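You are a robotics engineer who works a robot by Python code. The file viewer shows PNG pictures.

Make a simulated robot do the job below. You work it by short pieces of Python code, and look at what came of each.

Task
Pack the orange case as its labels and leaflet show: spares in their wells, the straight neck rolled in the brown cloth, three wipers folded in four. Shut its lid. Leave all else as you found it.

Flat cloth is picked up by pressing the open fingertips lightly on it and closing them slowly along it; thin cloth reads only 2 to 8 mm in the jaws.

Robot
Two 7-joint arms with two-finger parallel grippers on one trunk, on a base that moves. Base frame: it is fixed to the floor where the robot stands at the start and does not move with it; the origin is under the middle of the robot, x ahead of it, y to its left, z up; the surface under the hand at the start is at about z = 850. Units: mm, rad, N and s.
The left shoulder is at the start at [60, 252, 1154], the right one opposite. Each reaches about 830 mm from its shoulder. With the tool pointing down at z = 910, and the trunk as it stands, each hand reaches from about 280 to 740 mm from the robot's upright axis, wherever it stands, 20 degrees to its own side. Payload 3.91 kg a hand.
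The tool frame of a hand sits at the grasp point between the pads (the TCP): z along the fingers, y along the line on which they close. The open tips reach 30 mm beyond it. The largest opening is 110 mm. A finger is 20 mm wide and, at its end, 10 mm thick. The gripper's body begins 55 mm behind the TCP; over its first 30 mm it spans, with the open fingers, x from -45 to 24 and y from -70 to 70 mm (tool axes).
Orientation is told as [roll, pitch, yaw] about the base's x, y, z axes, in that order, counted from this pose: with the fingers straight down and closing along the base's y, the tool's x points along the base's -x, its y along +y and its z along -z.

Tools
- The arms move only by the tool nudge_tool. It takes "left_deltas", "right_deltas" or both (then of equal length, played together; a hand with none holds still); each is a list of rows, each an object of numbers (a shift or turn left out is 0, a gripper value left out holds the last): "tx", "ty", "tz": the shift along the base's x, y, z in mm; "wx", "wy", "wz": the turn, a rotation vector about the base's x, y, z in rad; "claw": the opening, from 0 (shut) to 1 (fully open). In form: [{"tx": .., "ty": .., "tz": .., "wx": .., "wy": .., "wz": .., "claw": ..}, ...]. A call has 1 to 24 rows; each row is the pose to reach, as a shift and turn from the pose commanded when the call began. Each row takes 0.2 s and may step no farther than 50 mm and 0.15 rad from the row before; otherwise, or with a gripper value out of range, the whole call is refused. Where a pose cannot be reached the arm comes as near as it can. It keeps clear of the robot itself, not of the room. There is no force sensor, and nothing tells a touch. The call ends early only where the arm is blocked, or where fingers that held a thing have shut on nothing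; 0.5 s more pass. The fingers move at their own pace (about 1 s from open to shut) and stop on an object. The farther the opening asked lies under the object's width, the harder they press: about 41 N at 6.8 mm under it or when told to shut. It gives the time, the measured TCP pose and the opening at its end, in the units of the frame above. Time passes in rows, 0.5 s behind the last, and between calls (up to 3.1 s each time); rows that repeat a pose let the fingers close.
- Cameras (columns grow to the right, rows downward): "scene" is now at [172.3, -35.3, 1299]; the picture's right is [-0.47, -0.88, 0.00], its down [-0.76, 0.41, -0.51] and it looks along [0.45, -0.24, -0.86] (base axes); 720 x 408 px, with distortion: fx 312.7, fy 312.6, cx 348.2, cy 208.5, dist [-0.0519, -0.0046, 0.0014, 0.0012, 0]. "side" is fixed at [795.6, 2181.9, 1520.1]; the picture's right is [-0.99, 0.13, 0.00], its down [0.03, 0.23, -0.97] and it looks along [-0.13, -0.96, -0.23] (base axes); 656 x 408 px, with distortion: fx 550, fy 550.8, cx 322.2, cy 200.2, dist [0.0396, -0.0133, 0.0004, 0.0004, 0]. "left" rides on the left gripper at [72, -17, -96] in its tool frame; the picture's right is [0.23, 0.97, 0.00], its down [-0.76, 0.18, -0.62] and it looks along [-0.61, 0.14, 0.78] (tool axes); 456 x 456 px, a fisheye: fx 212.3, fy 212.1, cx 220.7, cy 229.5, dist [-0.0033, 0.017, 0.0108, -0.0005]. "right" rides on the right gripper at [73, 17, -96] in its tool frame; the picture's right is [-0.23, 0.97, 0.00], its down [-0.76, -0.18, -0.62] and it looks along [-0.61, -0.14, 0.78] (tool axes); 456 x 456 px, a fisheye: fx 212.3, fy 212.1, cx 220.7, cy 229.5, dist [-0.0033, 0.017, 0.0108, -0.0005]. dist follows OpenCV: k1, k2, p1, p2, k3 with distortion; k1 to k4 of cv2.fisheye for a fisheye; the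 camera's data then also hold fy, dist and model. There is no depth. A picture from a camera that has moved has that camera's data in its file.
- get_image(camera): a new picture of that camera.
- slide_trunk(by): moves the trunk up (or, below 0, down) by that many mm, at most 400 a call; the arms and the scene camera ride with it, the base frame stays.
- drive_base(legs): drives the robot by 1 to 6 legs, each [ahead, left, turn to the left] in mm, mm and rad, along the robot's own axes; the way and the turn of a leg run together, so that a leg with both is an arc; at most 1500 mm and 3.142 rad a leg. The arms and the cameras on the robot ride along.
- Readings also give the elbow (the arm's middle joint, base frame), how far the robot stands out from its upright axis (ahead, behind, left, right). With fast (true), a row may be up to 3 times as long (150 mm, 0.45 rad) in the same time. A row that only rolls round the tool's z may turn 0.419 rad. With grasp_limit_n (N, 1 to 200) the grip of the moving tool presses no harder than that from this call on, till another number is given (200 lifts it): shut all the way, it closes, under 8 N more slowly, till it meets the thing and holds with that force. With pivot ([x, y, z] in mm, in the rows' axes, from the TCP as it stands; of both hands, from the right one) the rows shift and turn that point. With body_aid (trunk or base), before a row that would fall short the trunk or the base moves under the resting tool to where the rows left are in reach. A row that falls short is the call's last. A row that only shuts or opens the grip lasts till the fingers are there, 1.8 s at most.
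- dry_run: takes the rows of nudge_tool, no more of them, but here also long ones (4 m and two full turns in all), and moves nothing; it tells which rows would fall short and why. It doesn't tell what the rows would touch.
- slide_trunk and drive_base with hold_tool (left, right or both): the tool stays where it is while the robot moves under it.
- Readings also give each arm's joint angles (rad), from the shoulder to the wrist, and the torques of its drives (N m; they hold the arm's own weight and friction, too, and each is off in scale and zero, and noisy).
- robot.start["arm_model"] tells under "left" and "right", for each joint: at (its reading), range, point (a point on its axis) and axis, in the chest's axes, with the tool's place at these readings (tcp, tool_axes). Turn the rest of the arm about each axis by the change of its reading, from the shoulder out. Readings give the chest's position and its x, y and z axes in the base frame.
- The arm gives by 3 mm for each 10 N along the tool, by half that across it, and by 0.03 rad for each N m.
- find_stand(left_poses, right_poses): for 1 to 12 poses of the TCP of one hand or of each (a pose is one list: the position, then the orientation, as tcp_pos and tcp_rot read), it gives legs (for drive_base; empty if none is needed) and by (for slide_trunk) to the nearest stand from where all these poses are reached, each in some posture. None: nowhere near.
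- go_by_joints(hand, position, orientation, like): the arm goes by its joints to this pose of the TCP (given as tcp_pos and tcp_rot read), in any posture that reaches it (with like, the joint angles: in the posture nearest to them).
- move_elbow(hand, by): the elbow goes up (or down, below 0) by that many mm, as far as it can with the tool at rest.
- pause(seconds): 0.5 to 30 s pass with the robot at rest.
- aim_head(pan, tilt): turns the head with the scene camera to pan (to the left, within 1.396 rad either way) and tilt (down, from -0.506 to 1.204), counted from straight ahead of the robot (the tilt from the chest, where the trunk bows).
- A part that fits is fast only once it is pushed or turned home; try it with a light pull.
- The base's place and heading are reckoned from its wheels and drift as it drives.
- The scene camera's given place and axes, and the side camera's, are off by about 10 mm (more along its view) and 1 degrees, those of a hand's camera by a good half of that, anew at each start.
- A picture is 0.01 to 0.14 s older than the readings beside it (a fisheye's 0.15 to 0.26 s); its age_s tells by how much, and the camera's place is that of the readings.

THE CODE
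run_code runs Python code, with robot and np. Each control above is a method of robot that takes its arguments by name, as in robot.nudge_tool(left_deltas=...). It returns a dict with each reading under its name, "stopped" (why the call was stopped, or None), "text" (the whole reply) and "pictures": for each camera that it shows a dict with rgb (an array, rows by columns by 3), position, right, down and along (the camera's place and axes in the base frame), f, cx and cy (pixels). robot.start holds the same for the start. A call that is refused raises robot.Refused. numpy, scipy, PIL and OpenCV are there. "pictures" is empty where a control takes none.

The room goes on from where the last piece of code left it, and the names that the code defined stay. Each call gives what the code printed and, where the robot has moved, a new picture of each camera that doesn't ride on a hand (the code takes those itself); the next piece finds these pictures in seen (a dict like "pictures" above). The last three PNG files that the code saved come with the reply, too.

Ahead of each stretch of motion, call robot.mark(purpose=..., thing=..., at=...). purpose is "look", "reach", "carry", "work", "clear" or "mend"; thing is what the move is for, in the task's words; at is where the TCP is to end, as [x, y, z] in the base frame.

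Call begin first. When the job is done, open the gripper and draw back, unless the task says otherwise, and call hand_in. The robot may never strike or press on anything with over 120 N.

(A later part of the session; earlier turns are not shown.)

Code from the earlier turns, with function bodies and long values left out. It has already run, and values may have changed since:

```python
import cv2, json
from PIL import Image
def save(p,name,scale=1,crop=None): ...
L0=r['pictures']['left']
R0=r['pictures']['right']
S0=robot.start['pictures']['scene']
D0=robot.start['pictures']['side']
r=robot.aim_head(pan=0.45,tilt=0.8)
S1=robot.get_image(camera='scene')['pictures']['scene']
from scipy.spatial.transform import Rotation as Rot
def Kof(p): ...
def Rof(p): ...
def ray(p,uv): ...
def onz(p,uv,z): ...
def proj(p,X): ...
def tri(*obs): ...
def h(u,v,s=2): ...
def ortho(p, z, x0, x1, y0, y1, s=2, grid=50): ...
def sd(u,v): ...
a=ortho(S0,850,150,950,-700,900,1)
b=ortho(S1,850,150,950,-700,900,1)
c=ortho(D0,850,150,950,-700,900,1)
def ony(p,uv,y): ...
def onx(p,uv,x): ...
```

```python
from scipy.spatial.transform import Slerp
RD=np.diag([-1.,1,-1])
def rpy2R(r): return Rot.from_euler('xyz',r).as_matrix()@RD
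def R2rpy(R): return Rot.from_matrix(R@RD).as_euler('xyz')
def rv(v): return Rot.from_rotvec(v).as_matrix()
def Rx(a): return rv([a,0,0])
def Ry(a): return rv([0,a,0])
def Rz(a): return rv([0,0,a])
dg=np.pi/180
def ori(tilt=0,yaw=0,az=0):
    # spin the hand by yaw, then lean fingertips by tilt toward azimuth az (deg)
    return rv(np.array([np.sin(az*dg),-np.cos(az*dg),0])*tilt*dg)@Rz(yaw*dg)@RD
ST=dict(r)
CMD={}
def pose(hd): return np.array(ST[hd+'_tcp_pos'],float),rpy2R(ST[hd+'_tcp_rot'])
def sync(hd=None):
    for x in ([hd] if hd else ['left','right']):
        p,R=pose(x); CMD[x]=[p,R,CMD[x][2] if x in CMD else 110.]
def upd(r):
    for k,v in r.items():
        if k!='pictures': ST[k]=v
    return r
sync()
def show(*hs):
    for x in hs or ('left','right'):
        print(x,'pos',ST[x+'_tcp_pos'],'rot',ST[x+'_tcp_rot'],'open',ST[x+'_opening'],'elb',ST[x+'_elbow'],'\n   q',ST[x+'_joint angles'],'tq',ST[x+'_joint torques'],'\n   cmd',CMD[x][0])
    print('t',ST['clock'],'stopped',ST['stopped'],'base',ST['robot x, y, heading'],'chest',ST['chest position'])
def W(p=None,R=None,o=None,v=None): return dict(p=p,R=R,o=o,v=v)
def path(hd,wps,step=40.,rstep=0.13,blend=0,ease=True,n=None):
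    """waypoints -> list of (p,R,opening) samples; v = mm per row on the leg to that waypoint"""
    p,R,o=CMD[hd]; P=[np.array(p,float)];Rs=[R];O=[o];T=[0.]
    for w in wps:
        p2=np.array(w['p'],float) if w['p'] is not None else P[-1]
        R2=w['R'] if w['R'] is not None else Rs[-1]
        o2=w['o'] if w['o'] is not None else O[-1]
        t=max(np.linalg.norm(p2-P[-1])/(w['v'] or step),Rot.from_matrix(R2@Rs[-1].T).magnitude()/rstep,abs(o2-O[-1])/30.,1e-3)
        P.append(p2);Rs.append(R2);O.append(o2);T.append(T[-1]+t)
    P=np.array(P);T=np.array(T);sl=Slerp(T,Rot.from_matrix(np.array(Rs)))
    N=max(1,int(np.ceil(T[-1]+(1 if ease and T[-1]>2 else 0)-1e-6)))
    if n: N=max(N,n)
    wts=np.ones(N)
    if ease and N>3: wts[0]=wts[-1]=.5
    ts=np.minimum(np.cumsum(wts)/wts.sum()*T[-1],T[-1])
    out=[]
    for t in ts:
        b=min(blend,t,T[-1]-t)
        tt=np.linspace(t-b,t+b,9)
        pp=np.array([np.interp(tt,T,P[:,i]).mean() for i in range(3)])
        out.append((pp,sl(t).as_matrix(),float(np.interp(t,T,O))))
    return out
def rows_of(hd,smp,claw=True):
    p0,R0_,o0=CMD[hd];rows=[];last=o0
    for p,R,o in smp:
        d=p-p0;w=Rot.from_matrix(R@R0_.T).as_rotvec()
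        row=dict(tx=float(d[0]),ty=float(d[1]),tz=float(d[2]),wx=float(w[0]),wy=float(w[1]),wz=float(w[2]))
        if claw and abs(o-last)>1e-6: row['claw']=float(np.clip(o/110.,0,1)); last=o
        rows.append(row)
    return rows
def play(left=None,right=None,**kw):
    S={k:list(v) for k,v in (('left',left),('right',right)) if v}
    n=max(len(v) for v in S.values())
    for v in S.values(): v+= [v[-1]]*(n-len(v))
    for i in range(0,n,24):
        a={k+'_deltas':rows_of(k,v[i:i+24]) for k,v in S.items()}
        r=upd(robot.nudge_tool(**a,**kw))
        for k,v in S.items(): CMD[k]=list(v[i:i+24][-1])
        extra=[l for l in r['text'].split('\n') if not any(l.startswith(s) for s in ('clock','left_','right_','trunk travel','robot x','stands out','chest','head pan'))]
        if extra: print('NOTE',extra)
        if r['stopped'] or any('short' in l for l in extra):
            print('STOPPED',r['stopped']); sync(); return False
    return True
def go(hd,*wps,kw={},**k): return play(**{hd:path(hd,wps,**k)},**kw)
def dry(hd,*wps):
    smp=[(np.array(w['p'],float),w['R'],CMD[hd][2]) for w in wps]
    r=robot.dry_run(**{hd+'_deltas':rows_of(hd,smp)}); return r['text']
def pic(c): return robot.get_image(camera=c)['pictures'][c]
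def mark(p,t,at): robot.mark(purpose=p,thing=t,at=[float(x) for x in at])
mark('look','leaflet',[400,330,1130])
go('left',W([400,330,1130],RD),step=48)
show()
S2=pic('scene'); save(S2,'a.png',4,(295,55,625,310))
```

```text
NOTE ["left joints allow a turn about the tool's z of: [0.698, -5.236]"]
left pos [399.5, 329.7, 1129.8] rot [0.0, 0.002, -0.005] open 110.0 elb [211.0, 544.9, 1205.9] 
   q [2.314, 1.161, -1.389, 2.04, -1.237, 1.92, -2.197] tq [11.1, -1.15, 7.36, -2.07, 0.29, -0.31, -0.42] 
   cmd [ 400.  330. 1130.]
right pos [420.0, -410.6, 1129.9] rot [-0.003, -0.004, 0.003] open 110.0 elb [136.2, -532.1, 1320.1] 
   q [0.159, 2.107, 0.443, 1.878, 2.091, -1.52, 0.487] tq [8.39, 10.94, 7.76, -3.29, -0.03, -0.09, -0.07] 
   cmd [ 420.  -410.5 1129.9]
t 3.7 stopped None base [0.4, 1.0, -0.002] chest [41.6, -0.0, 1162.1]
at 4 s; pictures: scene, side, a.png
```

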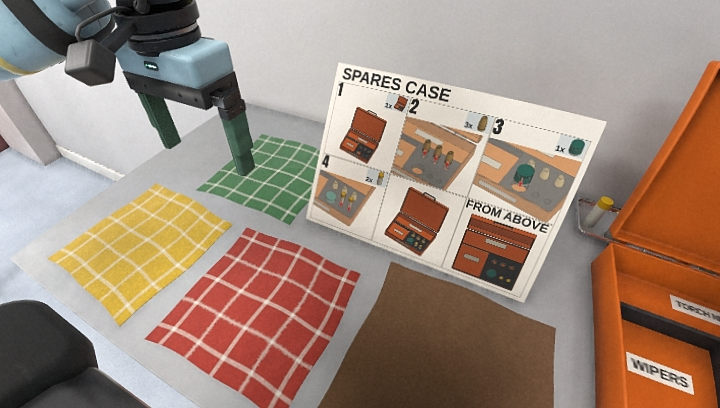

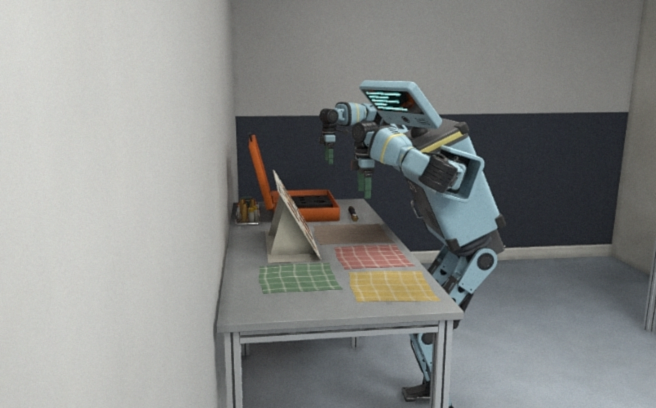

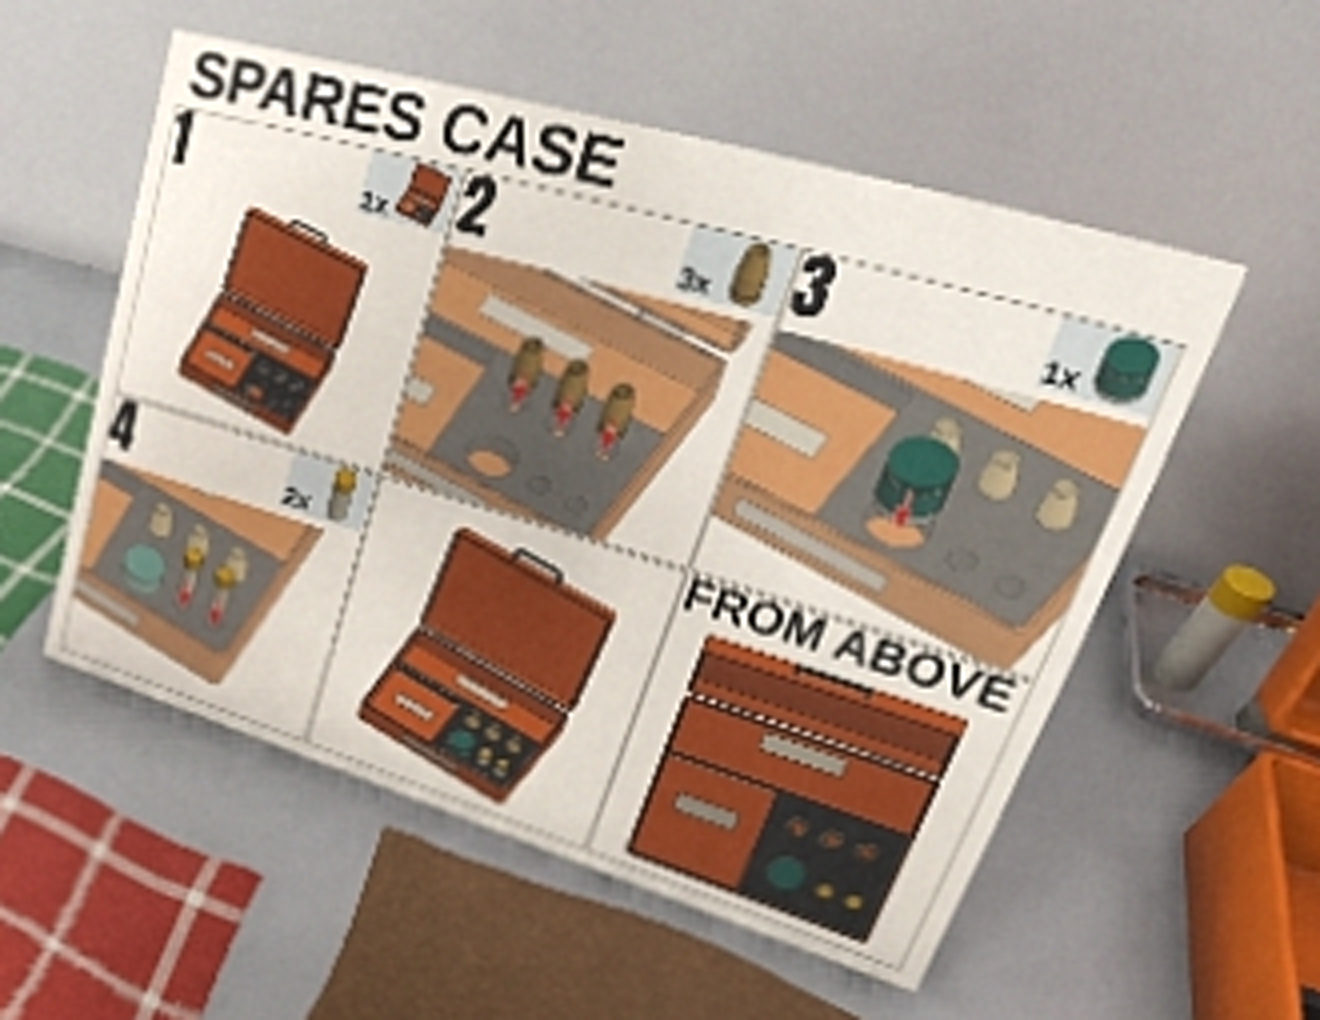

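```python
mark('look','lid of the orange case',[420,-410,1130])
upd(robot.aim_head(pan=-0.55,tilt=0.5))
S3=pic('scene'); save(S3,'s.png',2)
D1=pic('side'); save(D1,'d.png',4,(380,150,540,408))
print(S3['position'])
for uv in [(447,250),(412,200),(421,218),(430,272),(440,255),(412,340),(403,392),(440,245)]: print(uv,ony(D1,uv,0),ony(D1,uv,120))
```

```text
[ 195.6  -54.3 1348.2]
(447, 250) [-44.8   0.  766.4] [  1.4 120.  807.8]
(412, 200) [119.6   0.  993.5] [ 156.7  120.  1022.4]
(421, 218) [ 77.2   0.  913.8] [116.7 120.  947.2]
(430, 272) [ 26.9   0.  669.2] [ 69.1 120.  716. ]
(440, 255) [-14.5   0.  745. ] [ 30.  120.  787.6]
(412, 340) [ 96.1   0.  352.4] [134.6 120.  416.6]
(403, 392) [129.5   0.   98.2] [166.1 120.  176.4]
(440, 245) [-12.3   0.  790.3] [ 32.1 120.  830.5]
at 5 s; pictures: scene, side, s.png, d.png
```

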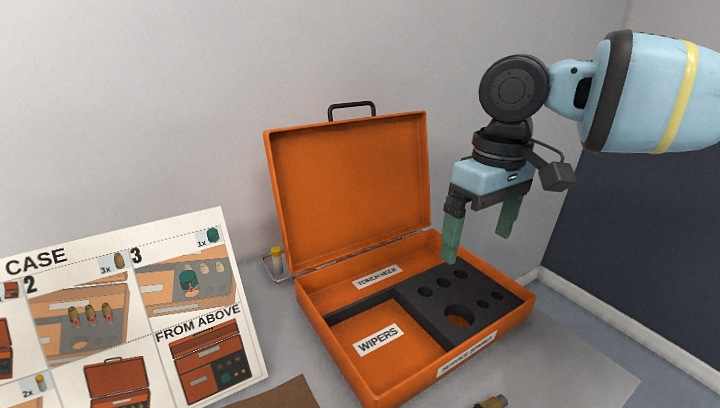

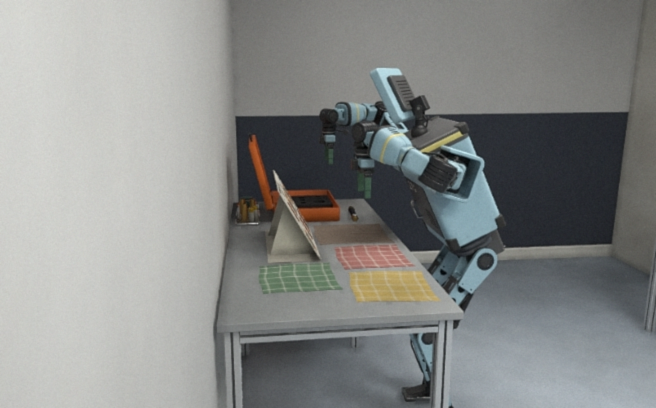

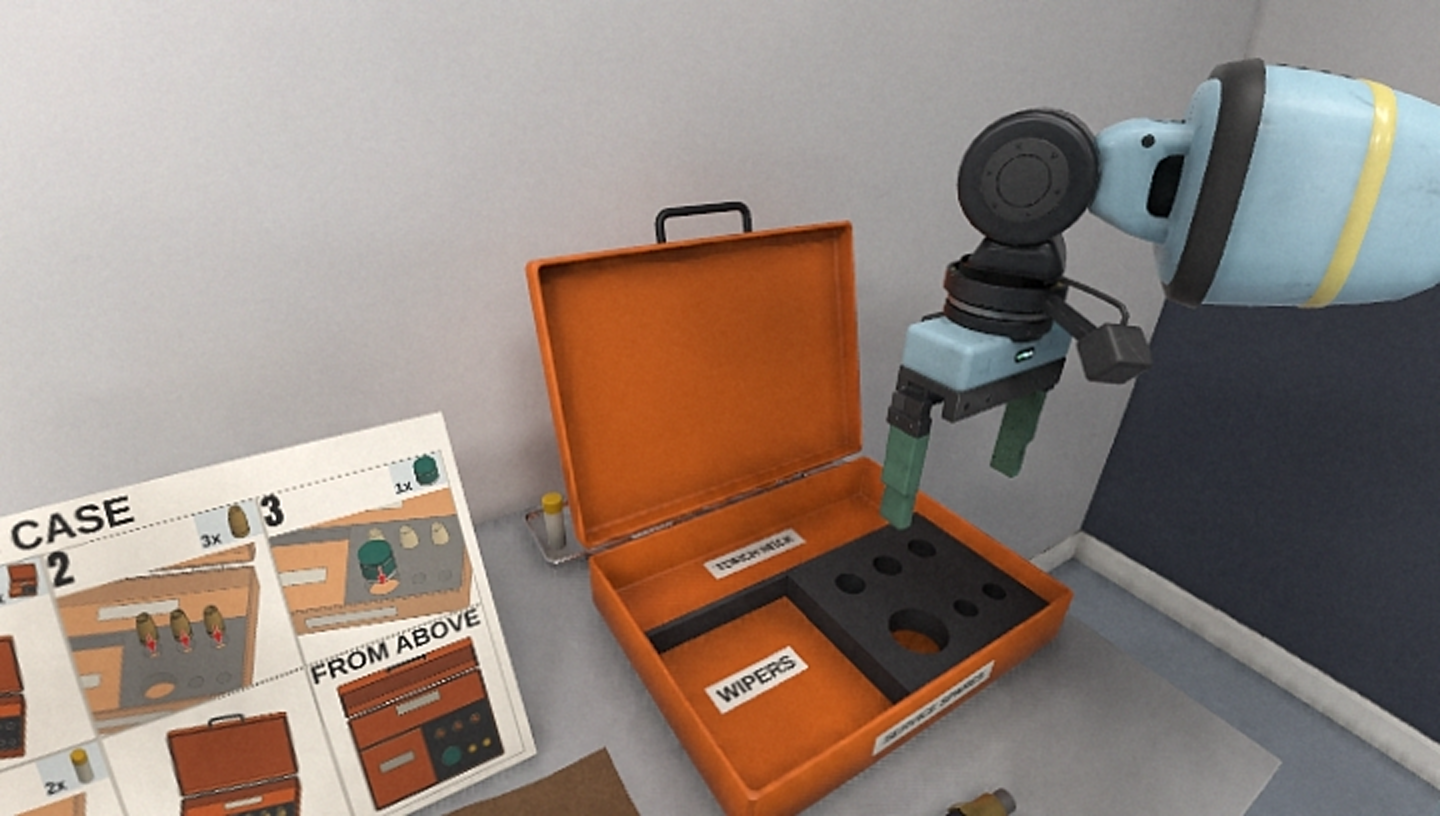

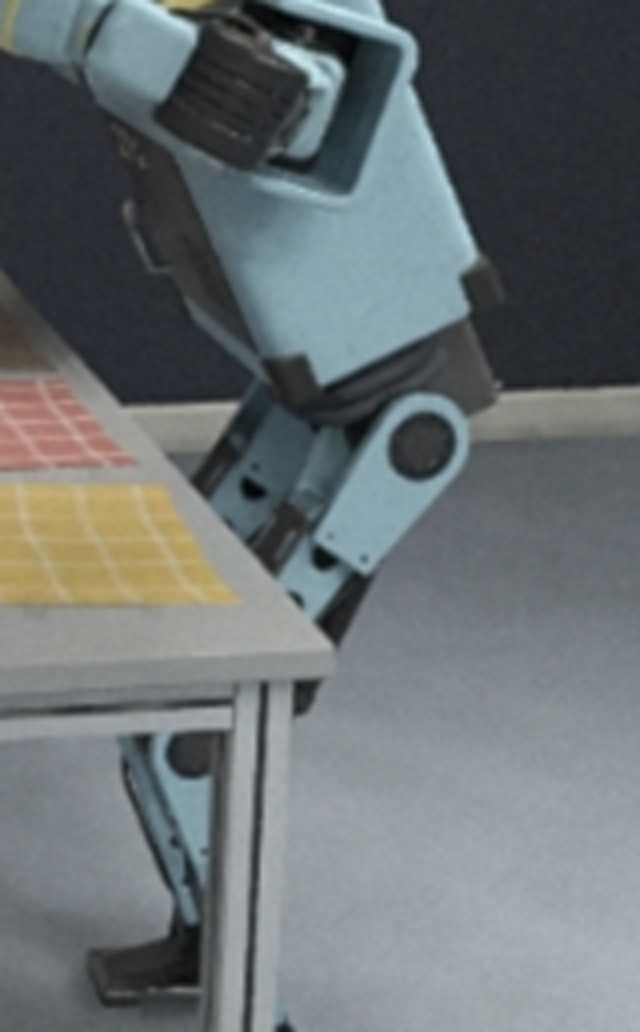

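```python
def zoom(p,box,s,name=None,step=10,gain=1.0):
    im=p['rgb'] if isinstance(p,dict) else p
    x0,y0,x1,y1=[int(v) for v in box]
    im=np.pad(im,((200,200),(200,200),(0,0)))[y0+200:y1+200,x0+200:x1+200]
    im=cv2.resize(im,None,fx=s,fy=s,interpolation=cv2.INTER_CUBIC)
    if gain!=1: im=(255*(im/255.)**(1/gain)).astype(np.uint8)
    for u in range((x0//step+1)*step,x1,step):
        c=int((u-x0+.5)*s); cv2.line(im,(c,0),(c,6),(0,255,255),1)
        if u%(2*step)==0: cv2.putText(im,str(u),(c-12,18),0,.4,(0,255,255),1)
    for v in range((y0//step+1)*step,y1,step):
        c=int((v-y0+.5)*s); cv2.line(im,(0,c),(6,c),(0,255,255),1)
        if v%(2*step)==0: cv2.putText(im,str(v),(8,c+4),0,.4,(0,255,255),1)
    if name: Image.fromarray(im).save(name)
    return im
zoom(S3,(250,90,550,408),4,'a.png',gain=1.3)
zoom(S0,(270,0,580,260),4,'b.png',gain=1.3)
zoom(R0,(80,40,380,300),4,'c.png',gain=1.3)
```

```text
at 5 s; pictures: a.png, b.png, c.png
```

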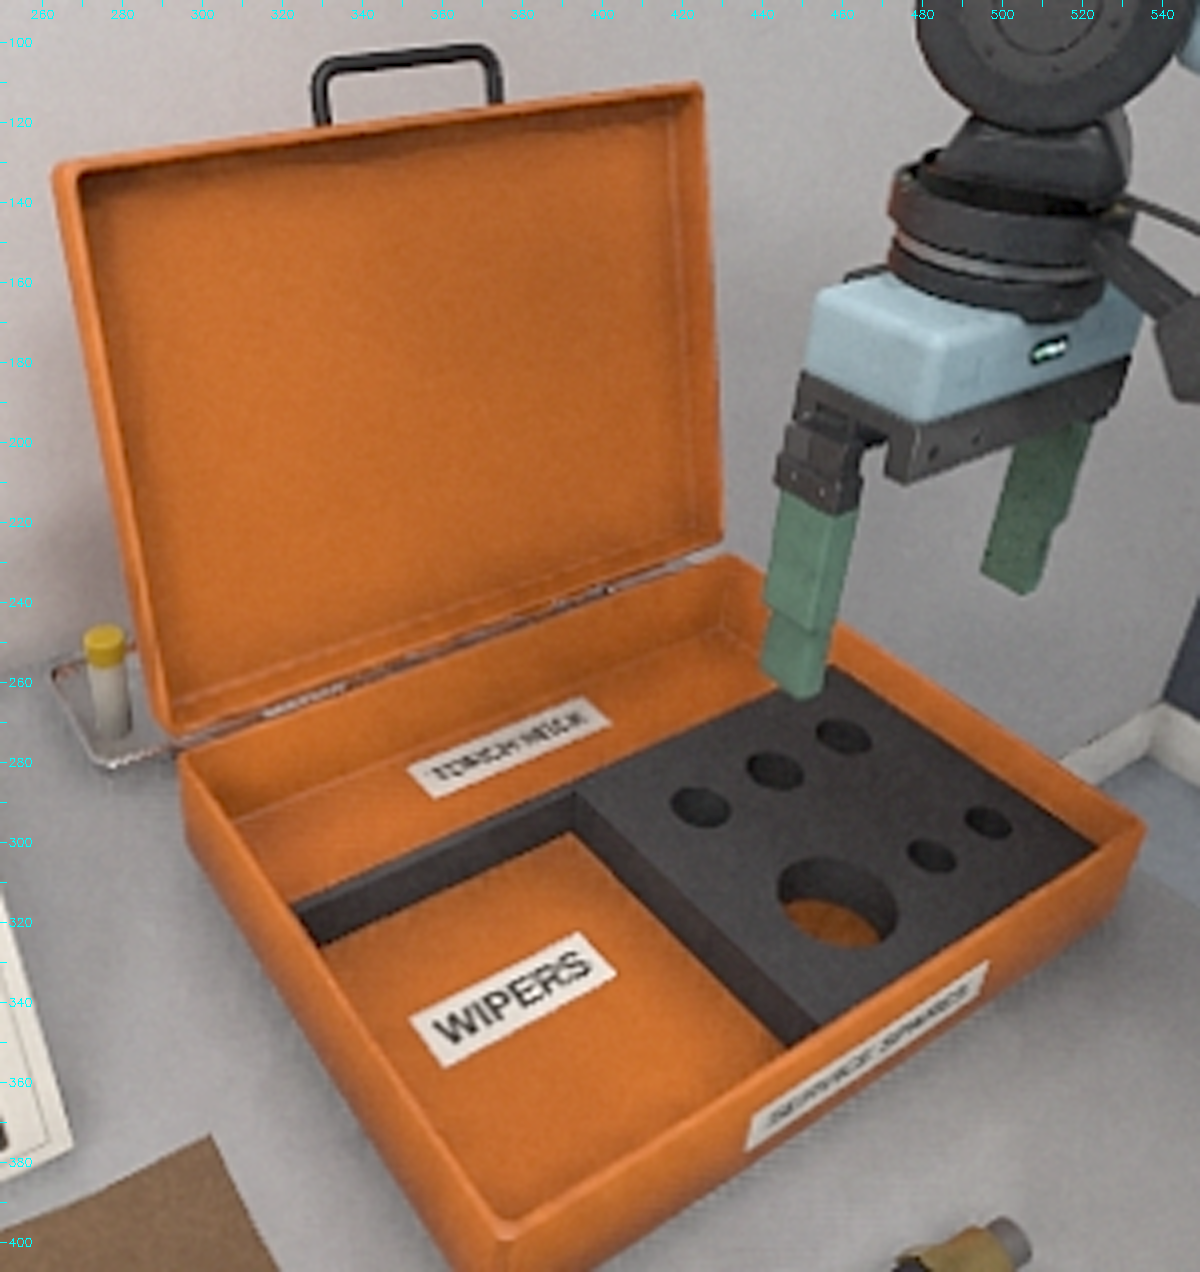

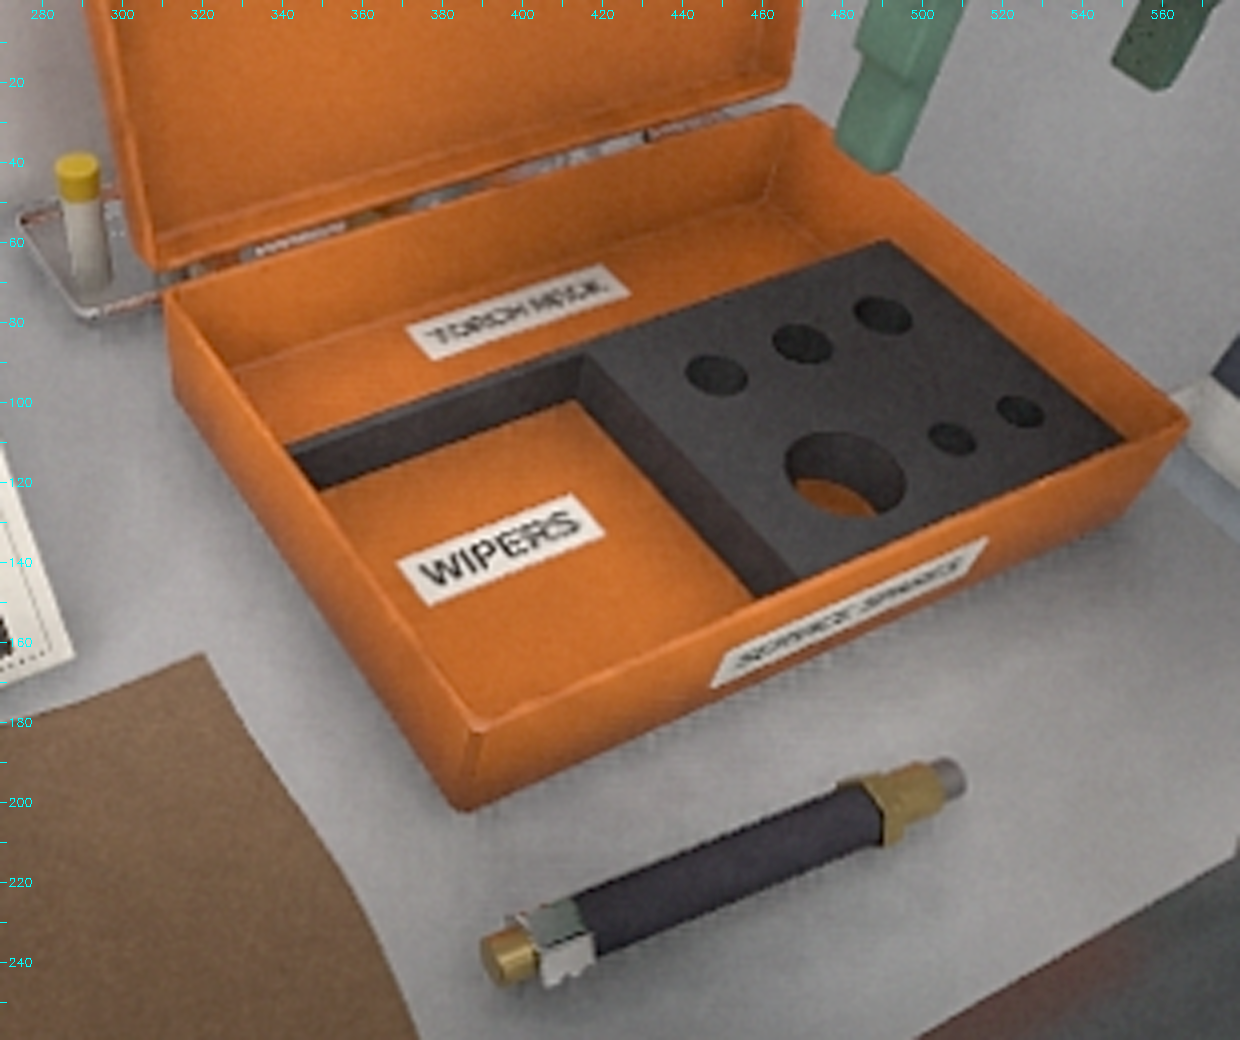

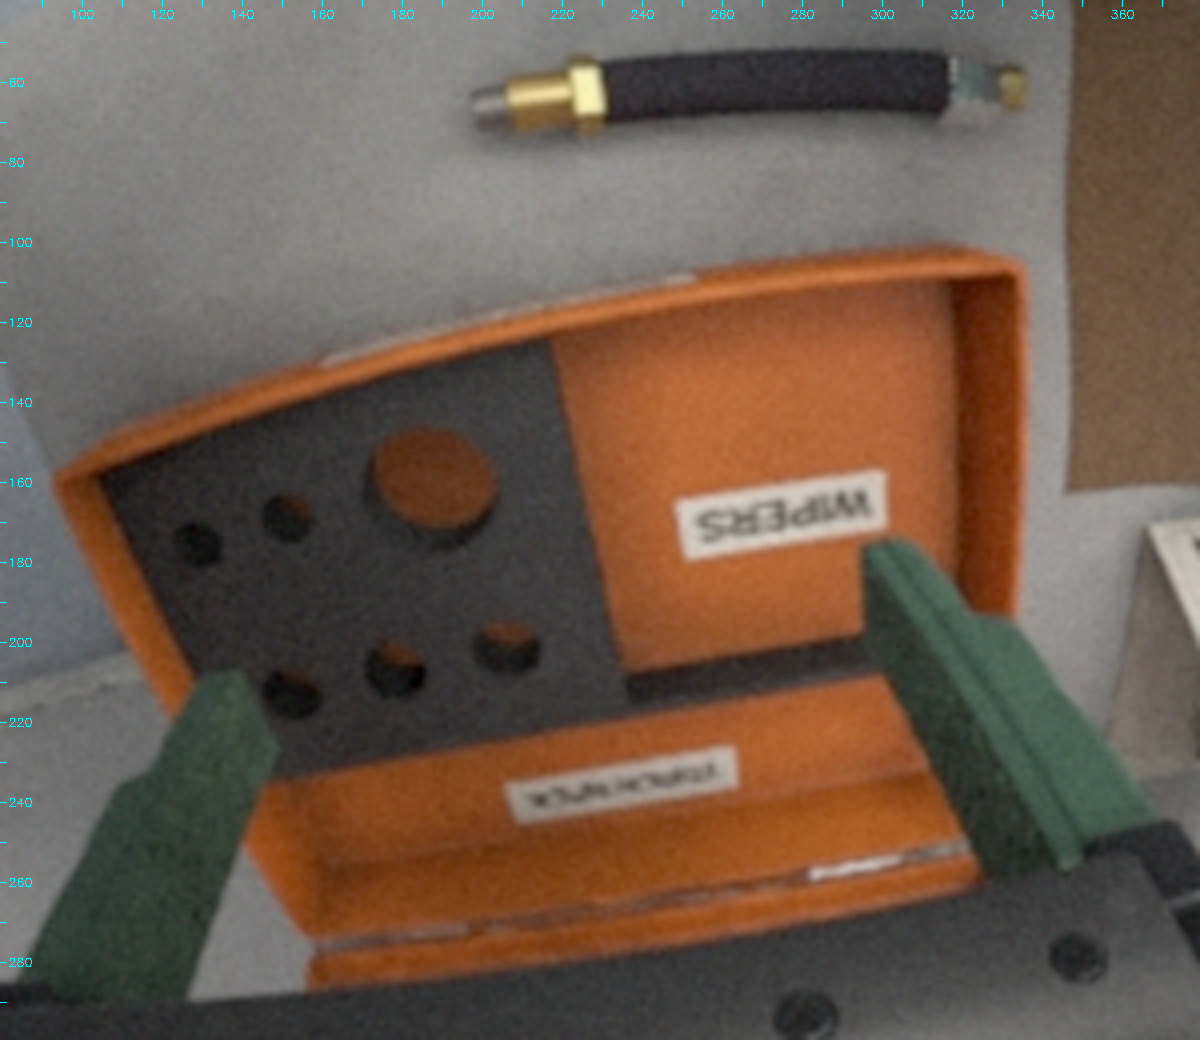

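```python
from scipy.optimize import least_squares
PICS=dict(S0=('scene',S0),S1=('scene',S1),S3=('scene',S3),L0=('left',L0),R0=('right',R0),D0=('side',D0))
OBS=[];KNOWN={};ZG={}
def add(pn,org,s,sig=0.6,**pts):
    for k,(u,v) in pts.items(): OBS.append((pn,k,np.array([org[0]+(u+.5)/s-.5,org[1]+(v+.5)/s-.5]),sig))
add('S3',(250,90),4,wFL=(409,1017),wFR=(581,932),wNR=(617,973),wNL=(445,1067),tFL=(407,766),tFR=(584,697),tNR=(611,722),tNL=(434,798),
    n1=(701,807),n2=(775,771),n3=(844,737),big=(838,902),v1=(932,856),v2=(988,822),bFR=(210,1134),lBR=(73,1146),fi=(577,792),fb=(570,832),vial=(105,634))
add('S3',(250,90),4,1.0,cNL=(505,1240),cNR=(1146,827),cFL=(178,757),cFR=(733,551),f1=(760,668),f2=(803,699),f3=(980,572),f4=(1024,595))
add('S0',(270,0),4,wFL=(397,562),wFR=(571,493),wNR=(606,533),wNL=(430,606),tFL=(405,328),tFR=(603,264),tNR=(631,293),tNL=(431,361),
    n1=(716,375),n2=(802,344),n3=(884,315),big=(845,475),v1=(951,438),v2=(1020,411),bFR=(204,653),lBR=(75,657),fi=(586,353),fb=(576,400),vial=(78,163))
add('S0',(270,0),4,1.0,cNL=(476,730),cNR=(1190,422),cFL=(163,292),cFR=(797,103),f1=(834,143),f2=(878,176),f3=(1111,62),f4=(1157,92))
add('R0',(80,40),4,wFL=(887,529),wFR=(686,562),wNR=(676,501),wNL=(886,470),tFL=(738,788),tFR=(517,825),tNR=(505,782),tNL=(735,745),
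    n1=(507,647),n2=(395,669),n3=(291,693),big=(432,487),v1=(288,518),v2=(197,544),bFR=(1066,493),lBR=(1146,524),fi=(628,703),fb=(622,673))
add('R0',(80,40),4,1.0,cNL=(1025,262),cNR=(53,476),cFR=(312,946),f5=(863,545),f6=(864,632),f4=(243,672),f3=(280,748))
add('S0',(0,0),2,0.8,bFL=(331,449),rFR=(294,517),lBL=(93,524),gNR=(69,567))
add('S1',(0,0),2,0.8,bFR=(1111,657),bFL=(781,524),rFR=(720,546),rFL=(493,456),lBL=(612,437),lBR=(1048,605),gNR=(582,449),gNL=(392,381),rNL=(291,679),yFR=(465,446),yFL=(311,367),yNR=(241,654),vial=(1213,401),wFL=(1256,703),wNL=(1252,742),wFR=(1383,752),wNR=(1387,792))
add('L0',(0,0),2,1.0,bFR=(222,249),bFL=(556,313),rFR=(617,276),rFL=(803,357),lBR=(275,283),gNR=(739,374),gNL=(853,421),yFR=(821,358),yFL=(901,422))
add('D0',(200,110),5,1.0,rFR=(676,688),rFL=(722,797),lBL=(603,748),gNR=(645,765),gNL=(714,897),rNL=(1073,778),yFR=(746,812),yFL=(785,958),yNR=(1110,805),vial=(258,490),cNL=(697,490),cNR=(644,400))
pr,Rr=np.array(robot.start['right_tcp_pos']),rpy2R(robot.start['right_tcp_rot'])
for k,t in dict(f1=(-10,65,30),f2=(10,65,30),f3=(-10,-55,30),f4=(10,-55,30),f5=(10,55,30),f6=(-10,55,30)).items(): KNOWN[k]=(pr+Rr@np.array(t,float),1.5)
for g,ks in dict(table='bFR bFL rFR rFL gNR gNL rNL yFR yFL yNR',floor='wFL wFR wNR wNL tFL tFR tNR tNL fb',foam='n1 n2 n3 big v1 v2 fi',rim='cNL cNR cFL cFR').items():
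    for k in ks.split(): ZG[k]=g
CAL={c:np.zeros(6) for c in('scene','left','right','side')}
def cal(p,c,e=None):
    e=CAL[c] if e is None else e
    q=dict(p);R=Rof(p);U,_,Vt=np.linalg.svd(R);R=U@Vt
    q['position']=np.array(p['position'])+R@e[:3];R2=R@rv(e[3:])
    q['right'],q['down'],q['along']=R2.T; return q
PT={};ZV={}
def BA(verbose=True):
    names=sorted({o[1] for o in OBS});cams=list(CAL);gs=sorted(set(ZG.values()));pn=list(PICS)
    for k in names:
        if k not in PT:
            ob=[(PICS[o[0]][1],o[2]) for o in OBS if o[1]==k]
            PT[k]=KNOWN[k][0] if k in KNOWN else (tri(*ob)[0] if len(ob)>1 else onz(*ob[0],860))
    x0=np.r_[np.concatenate([CAL[c] for c in cams]),np.zeros(6*len(pn)),[ZV.get(g,870) for g in gs],np.concatenate([PT[k] for k in names])]
    idx={k:i for i,k in enumerate(names)}
    byp={n:[o for o in OBS if o[0]==n] for n in pn}
    def f(x,det=False):
        E=x[:24].reshape(4,6);E2=x[24:24+6*len(pn)].reshape(-1,6);Z=x[24+6*len(pn):24+6*len(pn)+len(gs)];X=x[24+6*len(pn)+len(gs):].reshape(-1,3);res=[];D={}
        for j,n in enumerate(pn):
            c,p=PICS[n];ob=byp[n]
            if not ob: continue
            u=proj(cal(p,c,E[cams.index(c)]+E2[j]),X[[idx[o[1]] for o in ob]])-np.array([o[2] for o in ob])
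            D[n]={o[1]:np.round(e,1).tolist() for o,e in zip(ob,u) if np.linalg.norm(e)>1.2}
            res.append((u/np.array([[o[3]] for o in ob])).ravel())
        if det: return D
        for i,c in enumerate(cams):
            s=1 if c in('scene','side') else .55
            res.append(E[i]/(s*np.array([6,6,9,.011,.011,.011])))
        for j,n in enumerate(pn):
            s=1 if PICS[n][0] in('left','right') else .5
            res.append(E2[j]/(s*np.array([1.2,1.2,1.2,.003,.003,.003])))
        res.append([(X[idx[k],2]-Z[gs.index(g)])/.7 for k,g in ZG.items() if k in idx])
        for k,(P,s) in KNOWN.items():
            if k in idx: res.append((X[idx[k]]-P)/s)
        return np.concatenate(res)
    so=least_squares(f,x0,loss='soft_l1',f_scale=2,x_scale='jac',max_nfev=40);x=so.x
    for i,c in enumerate(cams): CAL[c]=x[6*i:6*i+6]
    o=24+6*len(pn)
    for i,g in enumerate(gs): ZV[g]=x[o+i]
    for k in names: PT[k]=x[o+len(gs)+3*idx[k]:][:3]
    if verbose:
        print('cost',so.cost,f(x,True))
        for c in cams: print(c,CAL[c][:3],CAL[c][3:]/dg)
        print(ZV); print({k:np.round(v,1).tolist() for k,v in PT.items()})
BA()
```

```text
cost 38.07467229247614 {'S0': {}, 'S1': {'yFR': [-0.3, 1.2], 'wFL': [-1.7, -0.1], 'wNL': [1.0, -0.6]}, 'S3': {}, 'L0': {'gNL': [1.6, -0.2], 'yFR': [-0.2, 1.5], 'yFL': [-1.6, 0.2]}, 'R0': {'cFR': [-1.3, -1.1]}, 'D0': {'rFR': [-1.7, -0.3]}}
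scene [  0.2 -14.    2. ] [-0.   0.2 -0.7]
left [-1.8  3.9 10.6] [-0.3 -0.4  0.3]
right [ 1.  -1.9 -0. ] [-0.1  0.5 -0.1]
side [ 3.7 -0.3 -1.2] [ 0.1 -0.2 -0.3]
{'floor': np.float64(859.8416329209429), 'foam': np.float64(891.2066757127278), 'rim': np.float64(918.0132007013599), 'table': np.float64(854.7300510782986)}
{'bFL': [527.2, 113.9, 854.8], 'bFR': [523.9, -167.3, 854.7], 'big': [455.5, -470.6, 891.3], 'cFL': [687.9, -226.6, 918.0], 'cFR': [689.7, -622.5, 918.1], 'cNL': [394.8, -226.0, 917.9], 'cNR': [392.8, -618.2, 918.0], 'f1': [429.4, -345.8, 1099.5], 'f2': [409.8, -345.7, 1099.7], 'f3': [429.6, -466.0, 1099.7], 'f4': [410.7, -465.7, 1100.1], 'f5': [410.5, -355.1, 1100.1], 'f6': [428.7, -355.1, 1099.1], 'fb': [584.8, -411.6, 859.7], 'fi': [582.6, -410.2, 891.1], 'gNL': [513.4, 574.4, 854.5], 'gNR': [522.3, 326.7, 854.6], 'lBL': [548.4, 304.5, 857.8], 'lBR': [546.5, -114.3, 857.9], 'n1': [539.4, -459.3, 891.2], 'n2': [538.9, -514.1, 891.2], 'n3': [539.0, -569.8, 891.2], 'rFL': [476.0, 400.3, 854.7], 'rFR': [480.3, 153.0, 854.8], 'rNL': [225.2, 396.4, 854.8], 'tFL': [676.0, -360.6, 859.8], 'tFR': [674.7, -491.4, 859.8], 'tNL': [645.1, -359.3, 859.8], 'tNR': [644.5, -489.9, 859.9], 'v1': [451.9, -535.7, 891.3], 'v2': [451.6, -582.1, 891.2], 'vial': [796.4, -226.2, 927.5], 'wFL': [528.0, -271.4, 860.1], 'wFR': [527.9, -371.2, 859.9], 'wNL': [497.0, -270.2, 859.8], 'wNR': [497.2, -370.7, 859.8], 'yFL': [486.4, 679.2, 854.9], 'yFR': [470.0, 432.1, 854.8], 'yNR': [219.2, 449.1, 854.8]}
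at 5 s; pictures: none, as the robot has not moved
```

```python
def zp(org,s,u,v): return (org[0]+(u+.5)/s-.5,org[1]+(v+.5)/s-.5)
c3=cal(S3,'scene');cD=cal(D0,'side')
Z3=lambda u,v: zp((250,90),4,u,v)
print('lid rim TL',ony(c3,Z3(74,168),-226),'TR',ony(c3,Z3(703,83),-622),'back TL',ony(c3,Z3(53,163),-226))
print('lid rim BL',ony(c3,Z3(176,738),-226),'BR',ony(c3,Z3(724,541),-622),'back BL',ony(c3,Z3(153,715),-226))
for x in (765,775,785,795): print(x,onx(c3,Z3(318,66),x),onx(c3,Z3(492,48),x),onx(c3,Z3(405,57),x),onx(c3,Z3(322,126),x))
print('side handle',ony(cD,sd(254,130),-423),ony(cD,sd(254,130),-380))
print('side lid',ony(cD,sd(245,178),-226),ony(cD,sd(333,495),-226),ony(cD,sd(277,122),-622))
print('tray',onz(c3,Z3(50,668),866),onz(c3,Z3(105,770),866), 'table corner',onz(c3,h(1280,762),854.7))
print('wall',onz(cD,sd(140,600),854.7),onz(c3,h(480,525),854.7))
Dm=np.mean([pic('side')['rgb'].astype(float) for i in range(6)],0).astype(np.uint8)
zoom(Dm,(225,120,305,235),10,'d.png',gain=1.3)
```

```text
lid rim TL [ 754.3 -226.  1211.3] TR [ 767.3 -622.  1210.5] back TL [ 787.  -226.  1206.3]
lid rim BL [ 686.5 -226.   930.5] BR [ 695.4 -622.   922.8] back BL [ 720.3 -226.   921.5]
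765 [ 765.  -357.1 1242.7] [ 765.  -462.  1243.2] [ 765.  -407.5 1242.9] [ 765.  -358.9 1212.9]
775 [ 775.  -362.4 1240.7] [ 775.  -469.1 1241.1] [ 775.  -413.7 1240.8] [ 775.  -364.2 1210.3]
785 [ 785.  -367.7 1238.6] [ 785.  -476.3 1239.1] [ 785.  -419.9 1238.8] [ 785.  -369.5 1207.7]
795 [ 795.  -373.  1236.5] [ 795.  -483.5 1237. ] [ 795.  -426.1 1236.7] [ 795.  -374.9 1205.1]
side handle [ 789.7 -423.  1227.1] [ 789.7 -380.  1232. ]
side lid [ 798.7 -226.  1207.7] [ 727.7 -226.   921.7] [ 766.3 -622.  1212.6]
tray [ 862.8 -207.3  866. ] [ 753.7 -204.9  866. ] table corner [ 192.2 -660.8  854.7]
wall [ 897.5 -138.5  854.7] [ 883.7 -153.5  854.7]
at 5 s; pictures: d.png
```

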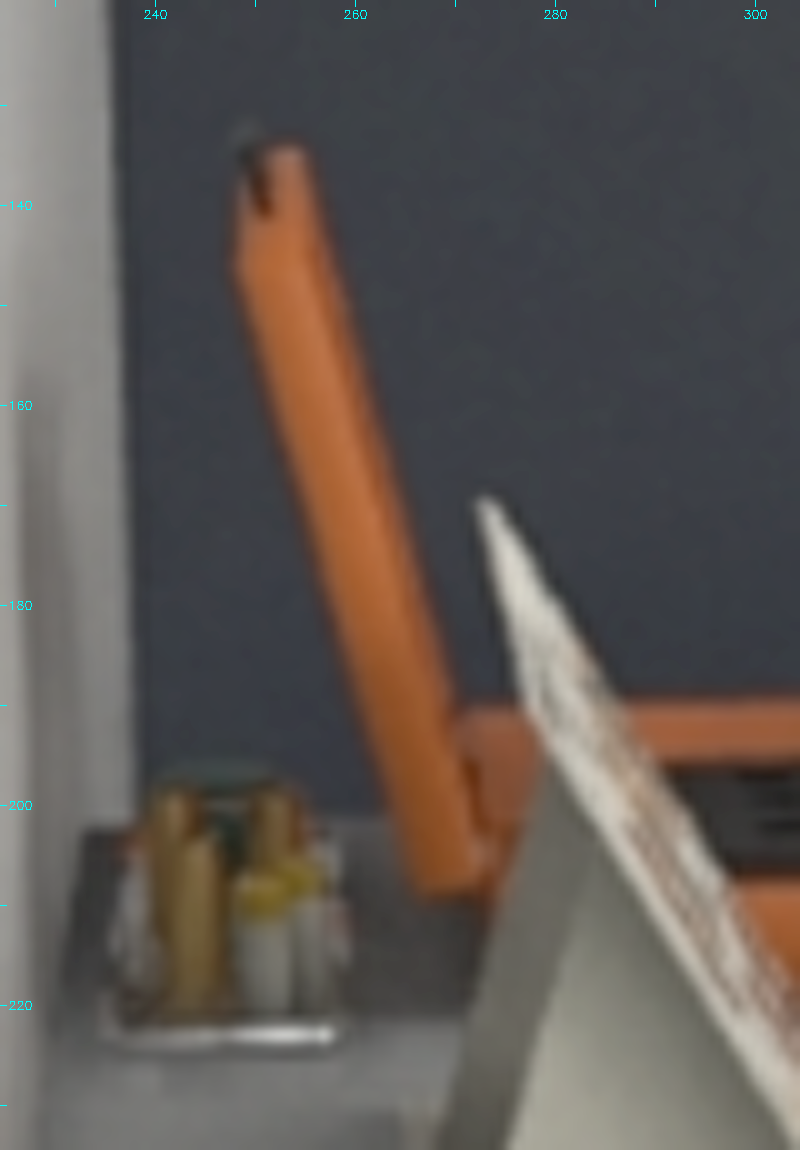

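```python
AM=robot.start['arm_model']
def chest():
    return np.array(ST['chest position'],float),np.array(ST['chest axes'],float).T
def fk(hd,q,ch=None):
    m=AM[hd];R=np.eye(3);t=np.zeros(3);pts=[];axs=[]
    for i in range(7):
        p=np.array(m['point'][i]);a=np.array(m['axis'][i]);a=a/np.linalg.norm(a)
        pts.append(R@p+t);axs.append(R@a)
        Ri=rv(a*(q[i]-m['at'][i]));t=R@(p-Ri@p)+t;R=R@Ri
    c,C=ch or chest()
    return c+C@(R@np.array(m['tcp'])+t),C@R@np.array(m['tool_axes']).T,np.array(pts)@C.T+c,np.array(axs)@C.T
print(fk('left',ST['left_joint angles'])[0],fk('left',ST['left_joint angles'])[2])
HG=np.array([692.,919.]);RH=333.4;A0=106.9
def bar(a,y=-423): return np.array([HG[0]-RH*np.cos(a*dg),y,HG[1]+RH*np.sin(a*dg)])
for yaw in(-90,90):
    RL=Ry(-40*dg)@Rx(20*dg)@Rz(yaw*dg)@RD
    print(RL.round(2).tolist())
    off=np.array([100,0,0])
    print(dry('right',W(bar(A0)-RL[:,2]*80-off,RL),*[W(bar(a)-RL[:,2]*14-off,RL) for a in(A0,90,70,50,30,15,3)]))
for t in (15,20,30):
  for P in ([796,-226,925],[845,-380,930],[815,-500,920]):
    az=np.arctan2(P[1]+252,P[0]-160)/dg
    print(t,P,dry('right',W(np.array(P)-off+[0,0,120],ori(t,az,az)),W(np.array(P)-off,ori(t,az,az))))
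```

```text
[ 399.9  329.9 1129.9] [[  59.7  182.1 1153.6]
 [  59.7  252.1 1153.6]
 [  97.8  343.6 1165.6]
 [ 211.1  545.2 1206.6]
 [ 286.   489.2 1249.1]
 [ 400.4  329.4 1319.9]
 [ 400.3  329.5 1264.9]]
[[-0.22, 0.77, 0.6], [0.94, 0.0, 0.34], [0.26, 0.64, -0.72]]
every row is in reach
[[0.22, -0.77, 0.6], [-0.94, 0.0, 0.34], [-0.26, -0.64, -0.72]]
every row is in reach
15 [796, -226, 925] right hand would fall short: row 1, 2 (row 1: joint 2 at its end (1 is at the shoulder); short by 50.0 mm and 0.035 rad; another posture of the arm reaches the last pose; with body_aid the robot looks for a place from which the rows are in reach)
15 [845, -380, 930] right hand would fall short: row 1, 2 (row 1: joint 2 at its end (1 is at the shoulder); short by 54.0 mm and 0.052 rad; the last pose is in reach with the trunk moved by -50.0 mm; with body_aid the robot looks for a place from which the rows are in reach)
15 [815, -500, 920] right hand would fall short: row 1, 2 (row 1: joint 2 at its end (1 is at the shoulder); short by 27.0 mm and 0.035 rad; the last pose is in reach with the trunk moved by -50.0 mm; with body_aid the robot looks for a place from which the rows are in reach)
20 [796, -226, 925] right hand would fall short: row 1, 2 (row 1: joint 2 at its end (1 is at the shoulder); short by 34.0 mm and 0.035 rad; another posture of the arm reaches the last pose; with body_aid the robot looks for a place from which the rows are in reach)
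20 [845, -380, 930] right hand would fall short: row 1, 2 (row 1: joint 2 at its end (1 is at the shoulder); short by 34.0 mm and 0.035 rad; another posture of the arm reaches the last pose; with body_aid the robot looks for a place from which the rows are in reach)
20 [815, -500, 920] every row is in reach
30 [796, -226, 925] every row is in reach
30 [845, -380, 930] every row is in reach
30 [815, -500, 920] every row is in reach
at 5 s; pictures: scene, side
```

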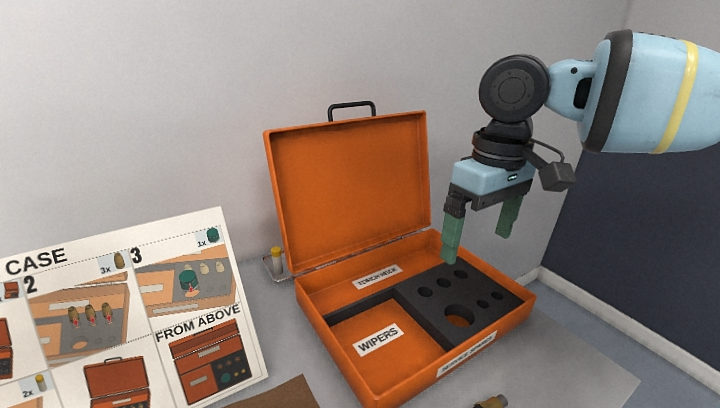

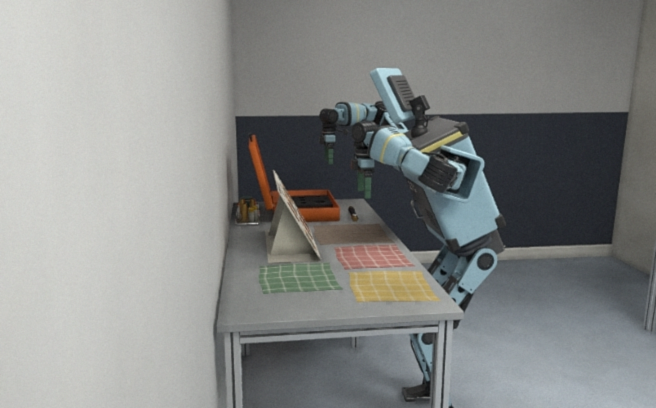

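```python
def ik(hd,p,R,q0,ch=None,elb=None,we=0.02):
    rg=np.array(AM[hd]['range']);q0=np.clip(np.array(q0,float),rg[:,0]+.021,rg[:,1]-.021)
    def f(q):
        P,Q,pts,_=fk(hd,q,ch)
        r=[P-p,Rot.from_matrix(Q@R.T).as_rotvec()*300,(q-q0)*(0.5 if elb is None else .05)]
        if elb is not None: r.append((pts[3]-elb)*we)
        return np.concatenate(r)
    s=least_squares(f,q0,bounds=(rg[:,0]+.02,rg[:,1]-.02),max_nfev=60)
    return s.x,np.linalg.norm(s.fun[:6]),fk(hd,s.x,ch)[2]
def chs(dx=0,dy=0,dz=0):
    c,C=chest();return c+[dx,dy,dz],C
def f2(q): return np.round(q,2).tolist()
ch=chs(100)
for yaw in (-90,90):
  RL=Ry(-40*dg)@Rx(20*dg)@Rz(yaw*dg)@RD
  for q0 in (ST['right_joint angles'],[2.2,.8,1.4,1.2,1.3,1.5,0],[2.2,.8,-1.4,1.2,-1.3,1.5,0],[2.2,.8,-1.4,1.2,1.8,-1.5,0]):
    q=q0;print(yaw,'from',q0)
    for a in (A0,80,50,25,3):
        q,e,pts=ik('right',bar(a)-RL[:,2]*14,RL,q,ch); print('  ',a,f2(q),round(e,1),pts[3])
```

```text
-90 from [0.159, 2.107, 0.443, 1.878, 2.091, -1.52, 0.487]
   106.9 [-0.36, 2.44, 0.68, 0.87, 2.64, -1.07, 1.31] 0.0 [ 365.9 -452.7 1323.4]
   80 [0.28, 2.09, 0.41, 1.6, 2.33, -1.02, 1.63] 0.0 [ 213.9 -535.4 1321.9]
   50 [1.25, 2.17, -0.55, 2.17, 2.36, -0.89, 1.58] 0.0 [  50.2 -535.6 1292. ]
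   25 [1.52, 2.4, -1.16, 2.47, 2.31, -0.66, 1.28] 0.0 [ -35.2 -496.5 1271.2]
   3 [1.5, 2.33, -1.67, 2.49, 2.09, -0.34, 1.06] 0.0 [ -21.8 -514.7 1251.8]
-90 from [2.2, 0.8, 1.4, 1.2, 1.3, 1.5, 0]
   106.9 [2.95, 0.04, 2.46, 1.54, 1.6, 0.99, 2.98] 126.8 [ 375.  -285.1 1407. ]
   80 [2.89, -0.21, 1.91, 1.83, 1.57, 1.59, 2.98] 74.4 [ 379.5 -209.3 1401.6]
   50 [2.95, -0.25, 1.76, 2.17, 1.34, 1.66, 2.83] 0.0 [ 359.7 -199.  1416. ]
   25 [2.89, 0.01, 1.77, 2.47, 1.34, 1.53, 2.29] 0.0 [ 377.1 -283.8 1405.3]
   3 [2.66, 0.38, 2.01, 2.49, 1.6, 1.45, 1.85] 0.0 [ 405.6 -400.5 1324.1]
-90 from [2.2, 0.8, -1.4, 1.2, -1.3, 1.5, 0]
   106.9 [2.32, 0.81, -1.3, 0.87, -1.41, 1.39, -1.6] 0.0 [ 395.1 -473.7 1237.4]
   80 [2.36, 1.27, -1.25, 1.6, -1.34, 1.45, -1.27] 0.0 [ 275.9 -560.8 1205.9]
   50 [2.39, 1.78, -1.29, 2.17, -1.21, 1.38, -1.22] 0.0 [ 117.2 -583.2 1145.6]
   25 [2.41, 2.26, -1.54, 2.47, -1.25, 1.24, -1.46] 0.0 [ -13.4 -528.5 1081.7]
   3 [2.38, 2.51, -1.97, 2.49, -1.5, 1.04, -1.76] 0.0 [ -70.4 -471.4 1051.1]
-90 from [2.2, 0.8, -1.4, 1.2, 1.8, -1.5, 0]
   106.9 [2.36, 0.82, -1.4, 0.87, 1.8, -1.36, 1.53] 0.0 [ 391.4 -474.9 1244.5]
   80 [2.44, 1.27, -1.35, 1.6, 1.82, -1.43, 1.86] 0.0 [ 271.6 -561.3 1211.6]
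   50 [2.47, 1.78, -1.36, 2.17, 1.93, -1.4, 1.93] 0.0 [ 120.6 -583.5 1141.4]
   25 [2.47, 2.26, -1.57, 2.47, 1.88, -1.28, 1.7] 0.0 [  -7.7 -528.7 1069.8]
   3 [2.44, 2.53, -1.98, 2.49, 1.63, -1.09, 1.39] 0.0 [ -68.  -466.2 1035.8]
90 from [0.159, 2.107, 0.443, 1.878, 2.091, -1.52, 0.487]
   106.9 [-0.48, 2.36, 1.05, 0.87, 2.31, -1.16, -1.72] 0.0 [ 371.4 -468.3 1295.1]
   80 [-0.15, 1.89, 1.08, 1.6, 2.0, -1.26, -1.34] 0.0 [ 243.8 -559.2 1254.3]
   50 [-0.09, 1.36, 1.29, 2.17, 1.86, -1.52, -1.17] 0.0 [ 145.4 -583.2 1112.9]
   25 [-0.19, 0.85, 1.34, 2.47, 1.78, -1.6, -1.36] 0.0 [  48.9 -521.2  989.8]
   3 [-0.31, 0.46, 1.12, 2.49, 1.54, -1.48, -1.75] 0.0 [ -26.1 -423.5  935.2]
90 from [2.2, 0.8, 1.4, 1.2, 1.3, 1.5, 0]
   106.9 [2.56, 0.01, 1.84, 0.87, 1.73, 1.54, 0.65] 0.0 [ 448.1 -283.8 1319.3]
   80 [2.76, -0.23, 1.76, 1.6, 1.6, 1.73, 0.21] 0.0 [ 405.4 -203.3 1374.8]
   50 [2.86, -0.26, 1.69, 2.17, 1.38, 1.75, -0.33] 0.0 [ 379.9 -194.9 1398.3]
   25 [2.79, -0.01, 1.72, 2.47, 1.37, 1.63, -0.88] 0.0 [ 399.6 -278.4 1384.7]
   3 [2.56, 0.34, 2.0, 2.49, 1.62, 1.55, -1.29] 0.0 [ 426.5 -387.6 1302.2]
90 from [2.2, 0.8, -1.4, 1.2, -1.3, 1.5, 0]
   106.9 [2.37, 0.82, -1.42, 0.87, -1.33, 1.35, 1.53] 0.0 [ 390.7 -475.1 1245.7]
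   80 [2.45, 1.27, -1.37, 1.6, -1.31, 1.42, 1.86] 0.0 [ 270.8 -561.4 1212.6]
   50 [2.48, 1.78, -1.37, 2.17, -1.22, 1.4, 1.93] 0.0 [ 121.2 -583.6 1140.6]
   25 [2.49, 2.26, -1.58, 2.47, -1.27, 1.29, 1.7] 0.0 [  -6.5 -528.7 1067.5]
   3 [2.45, 2.53, -1.98, 2.49, -1.51, 1.1, 1.39] 0.0 [ -67.5 -465.1 1032.9]
90 from [2.2, 0.8, -1.4, 1.2, 1.8, -1.5, 0]
   106.9 [2.31, 0.81, -1.29, 0.87, 1.72, -1.39, -1.6] 0.0 [ 395.6 -473.5 1236.6]
   80 [2.35, 1.26, -1.24, 1.6, 1.8, -1.46, -1.27] 0.0 [ 276.5 -560.7 1205.1]
   50 [2.38, 1.78, -1.28, 2.17, 1.94, -1.38, -1.22] 0.0 [ 116.8 -583.2 1146.2]
   25 [2.4, 2.26, -1.54, 2.47, 1.89, -1.23, -1.46] 0.0 [ -14.1 -528.5 1083.3]
   3 [2.38, 2.5, -1.97, 2.49, 1.65, -1.03, -1.76] 0.0 [ -70.7 -472.1 1053.1]
at 5 s; pictures: none, as the robot has not moved
```

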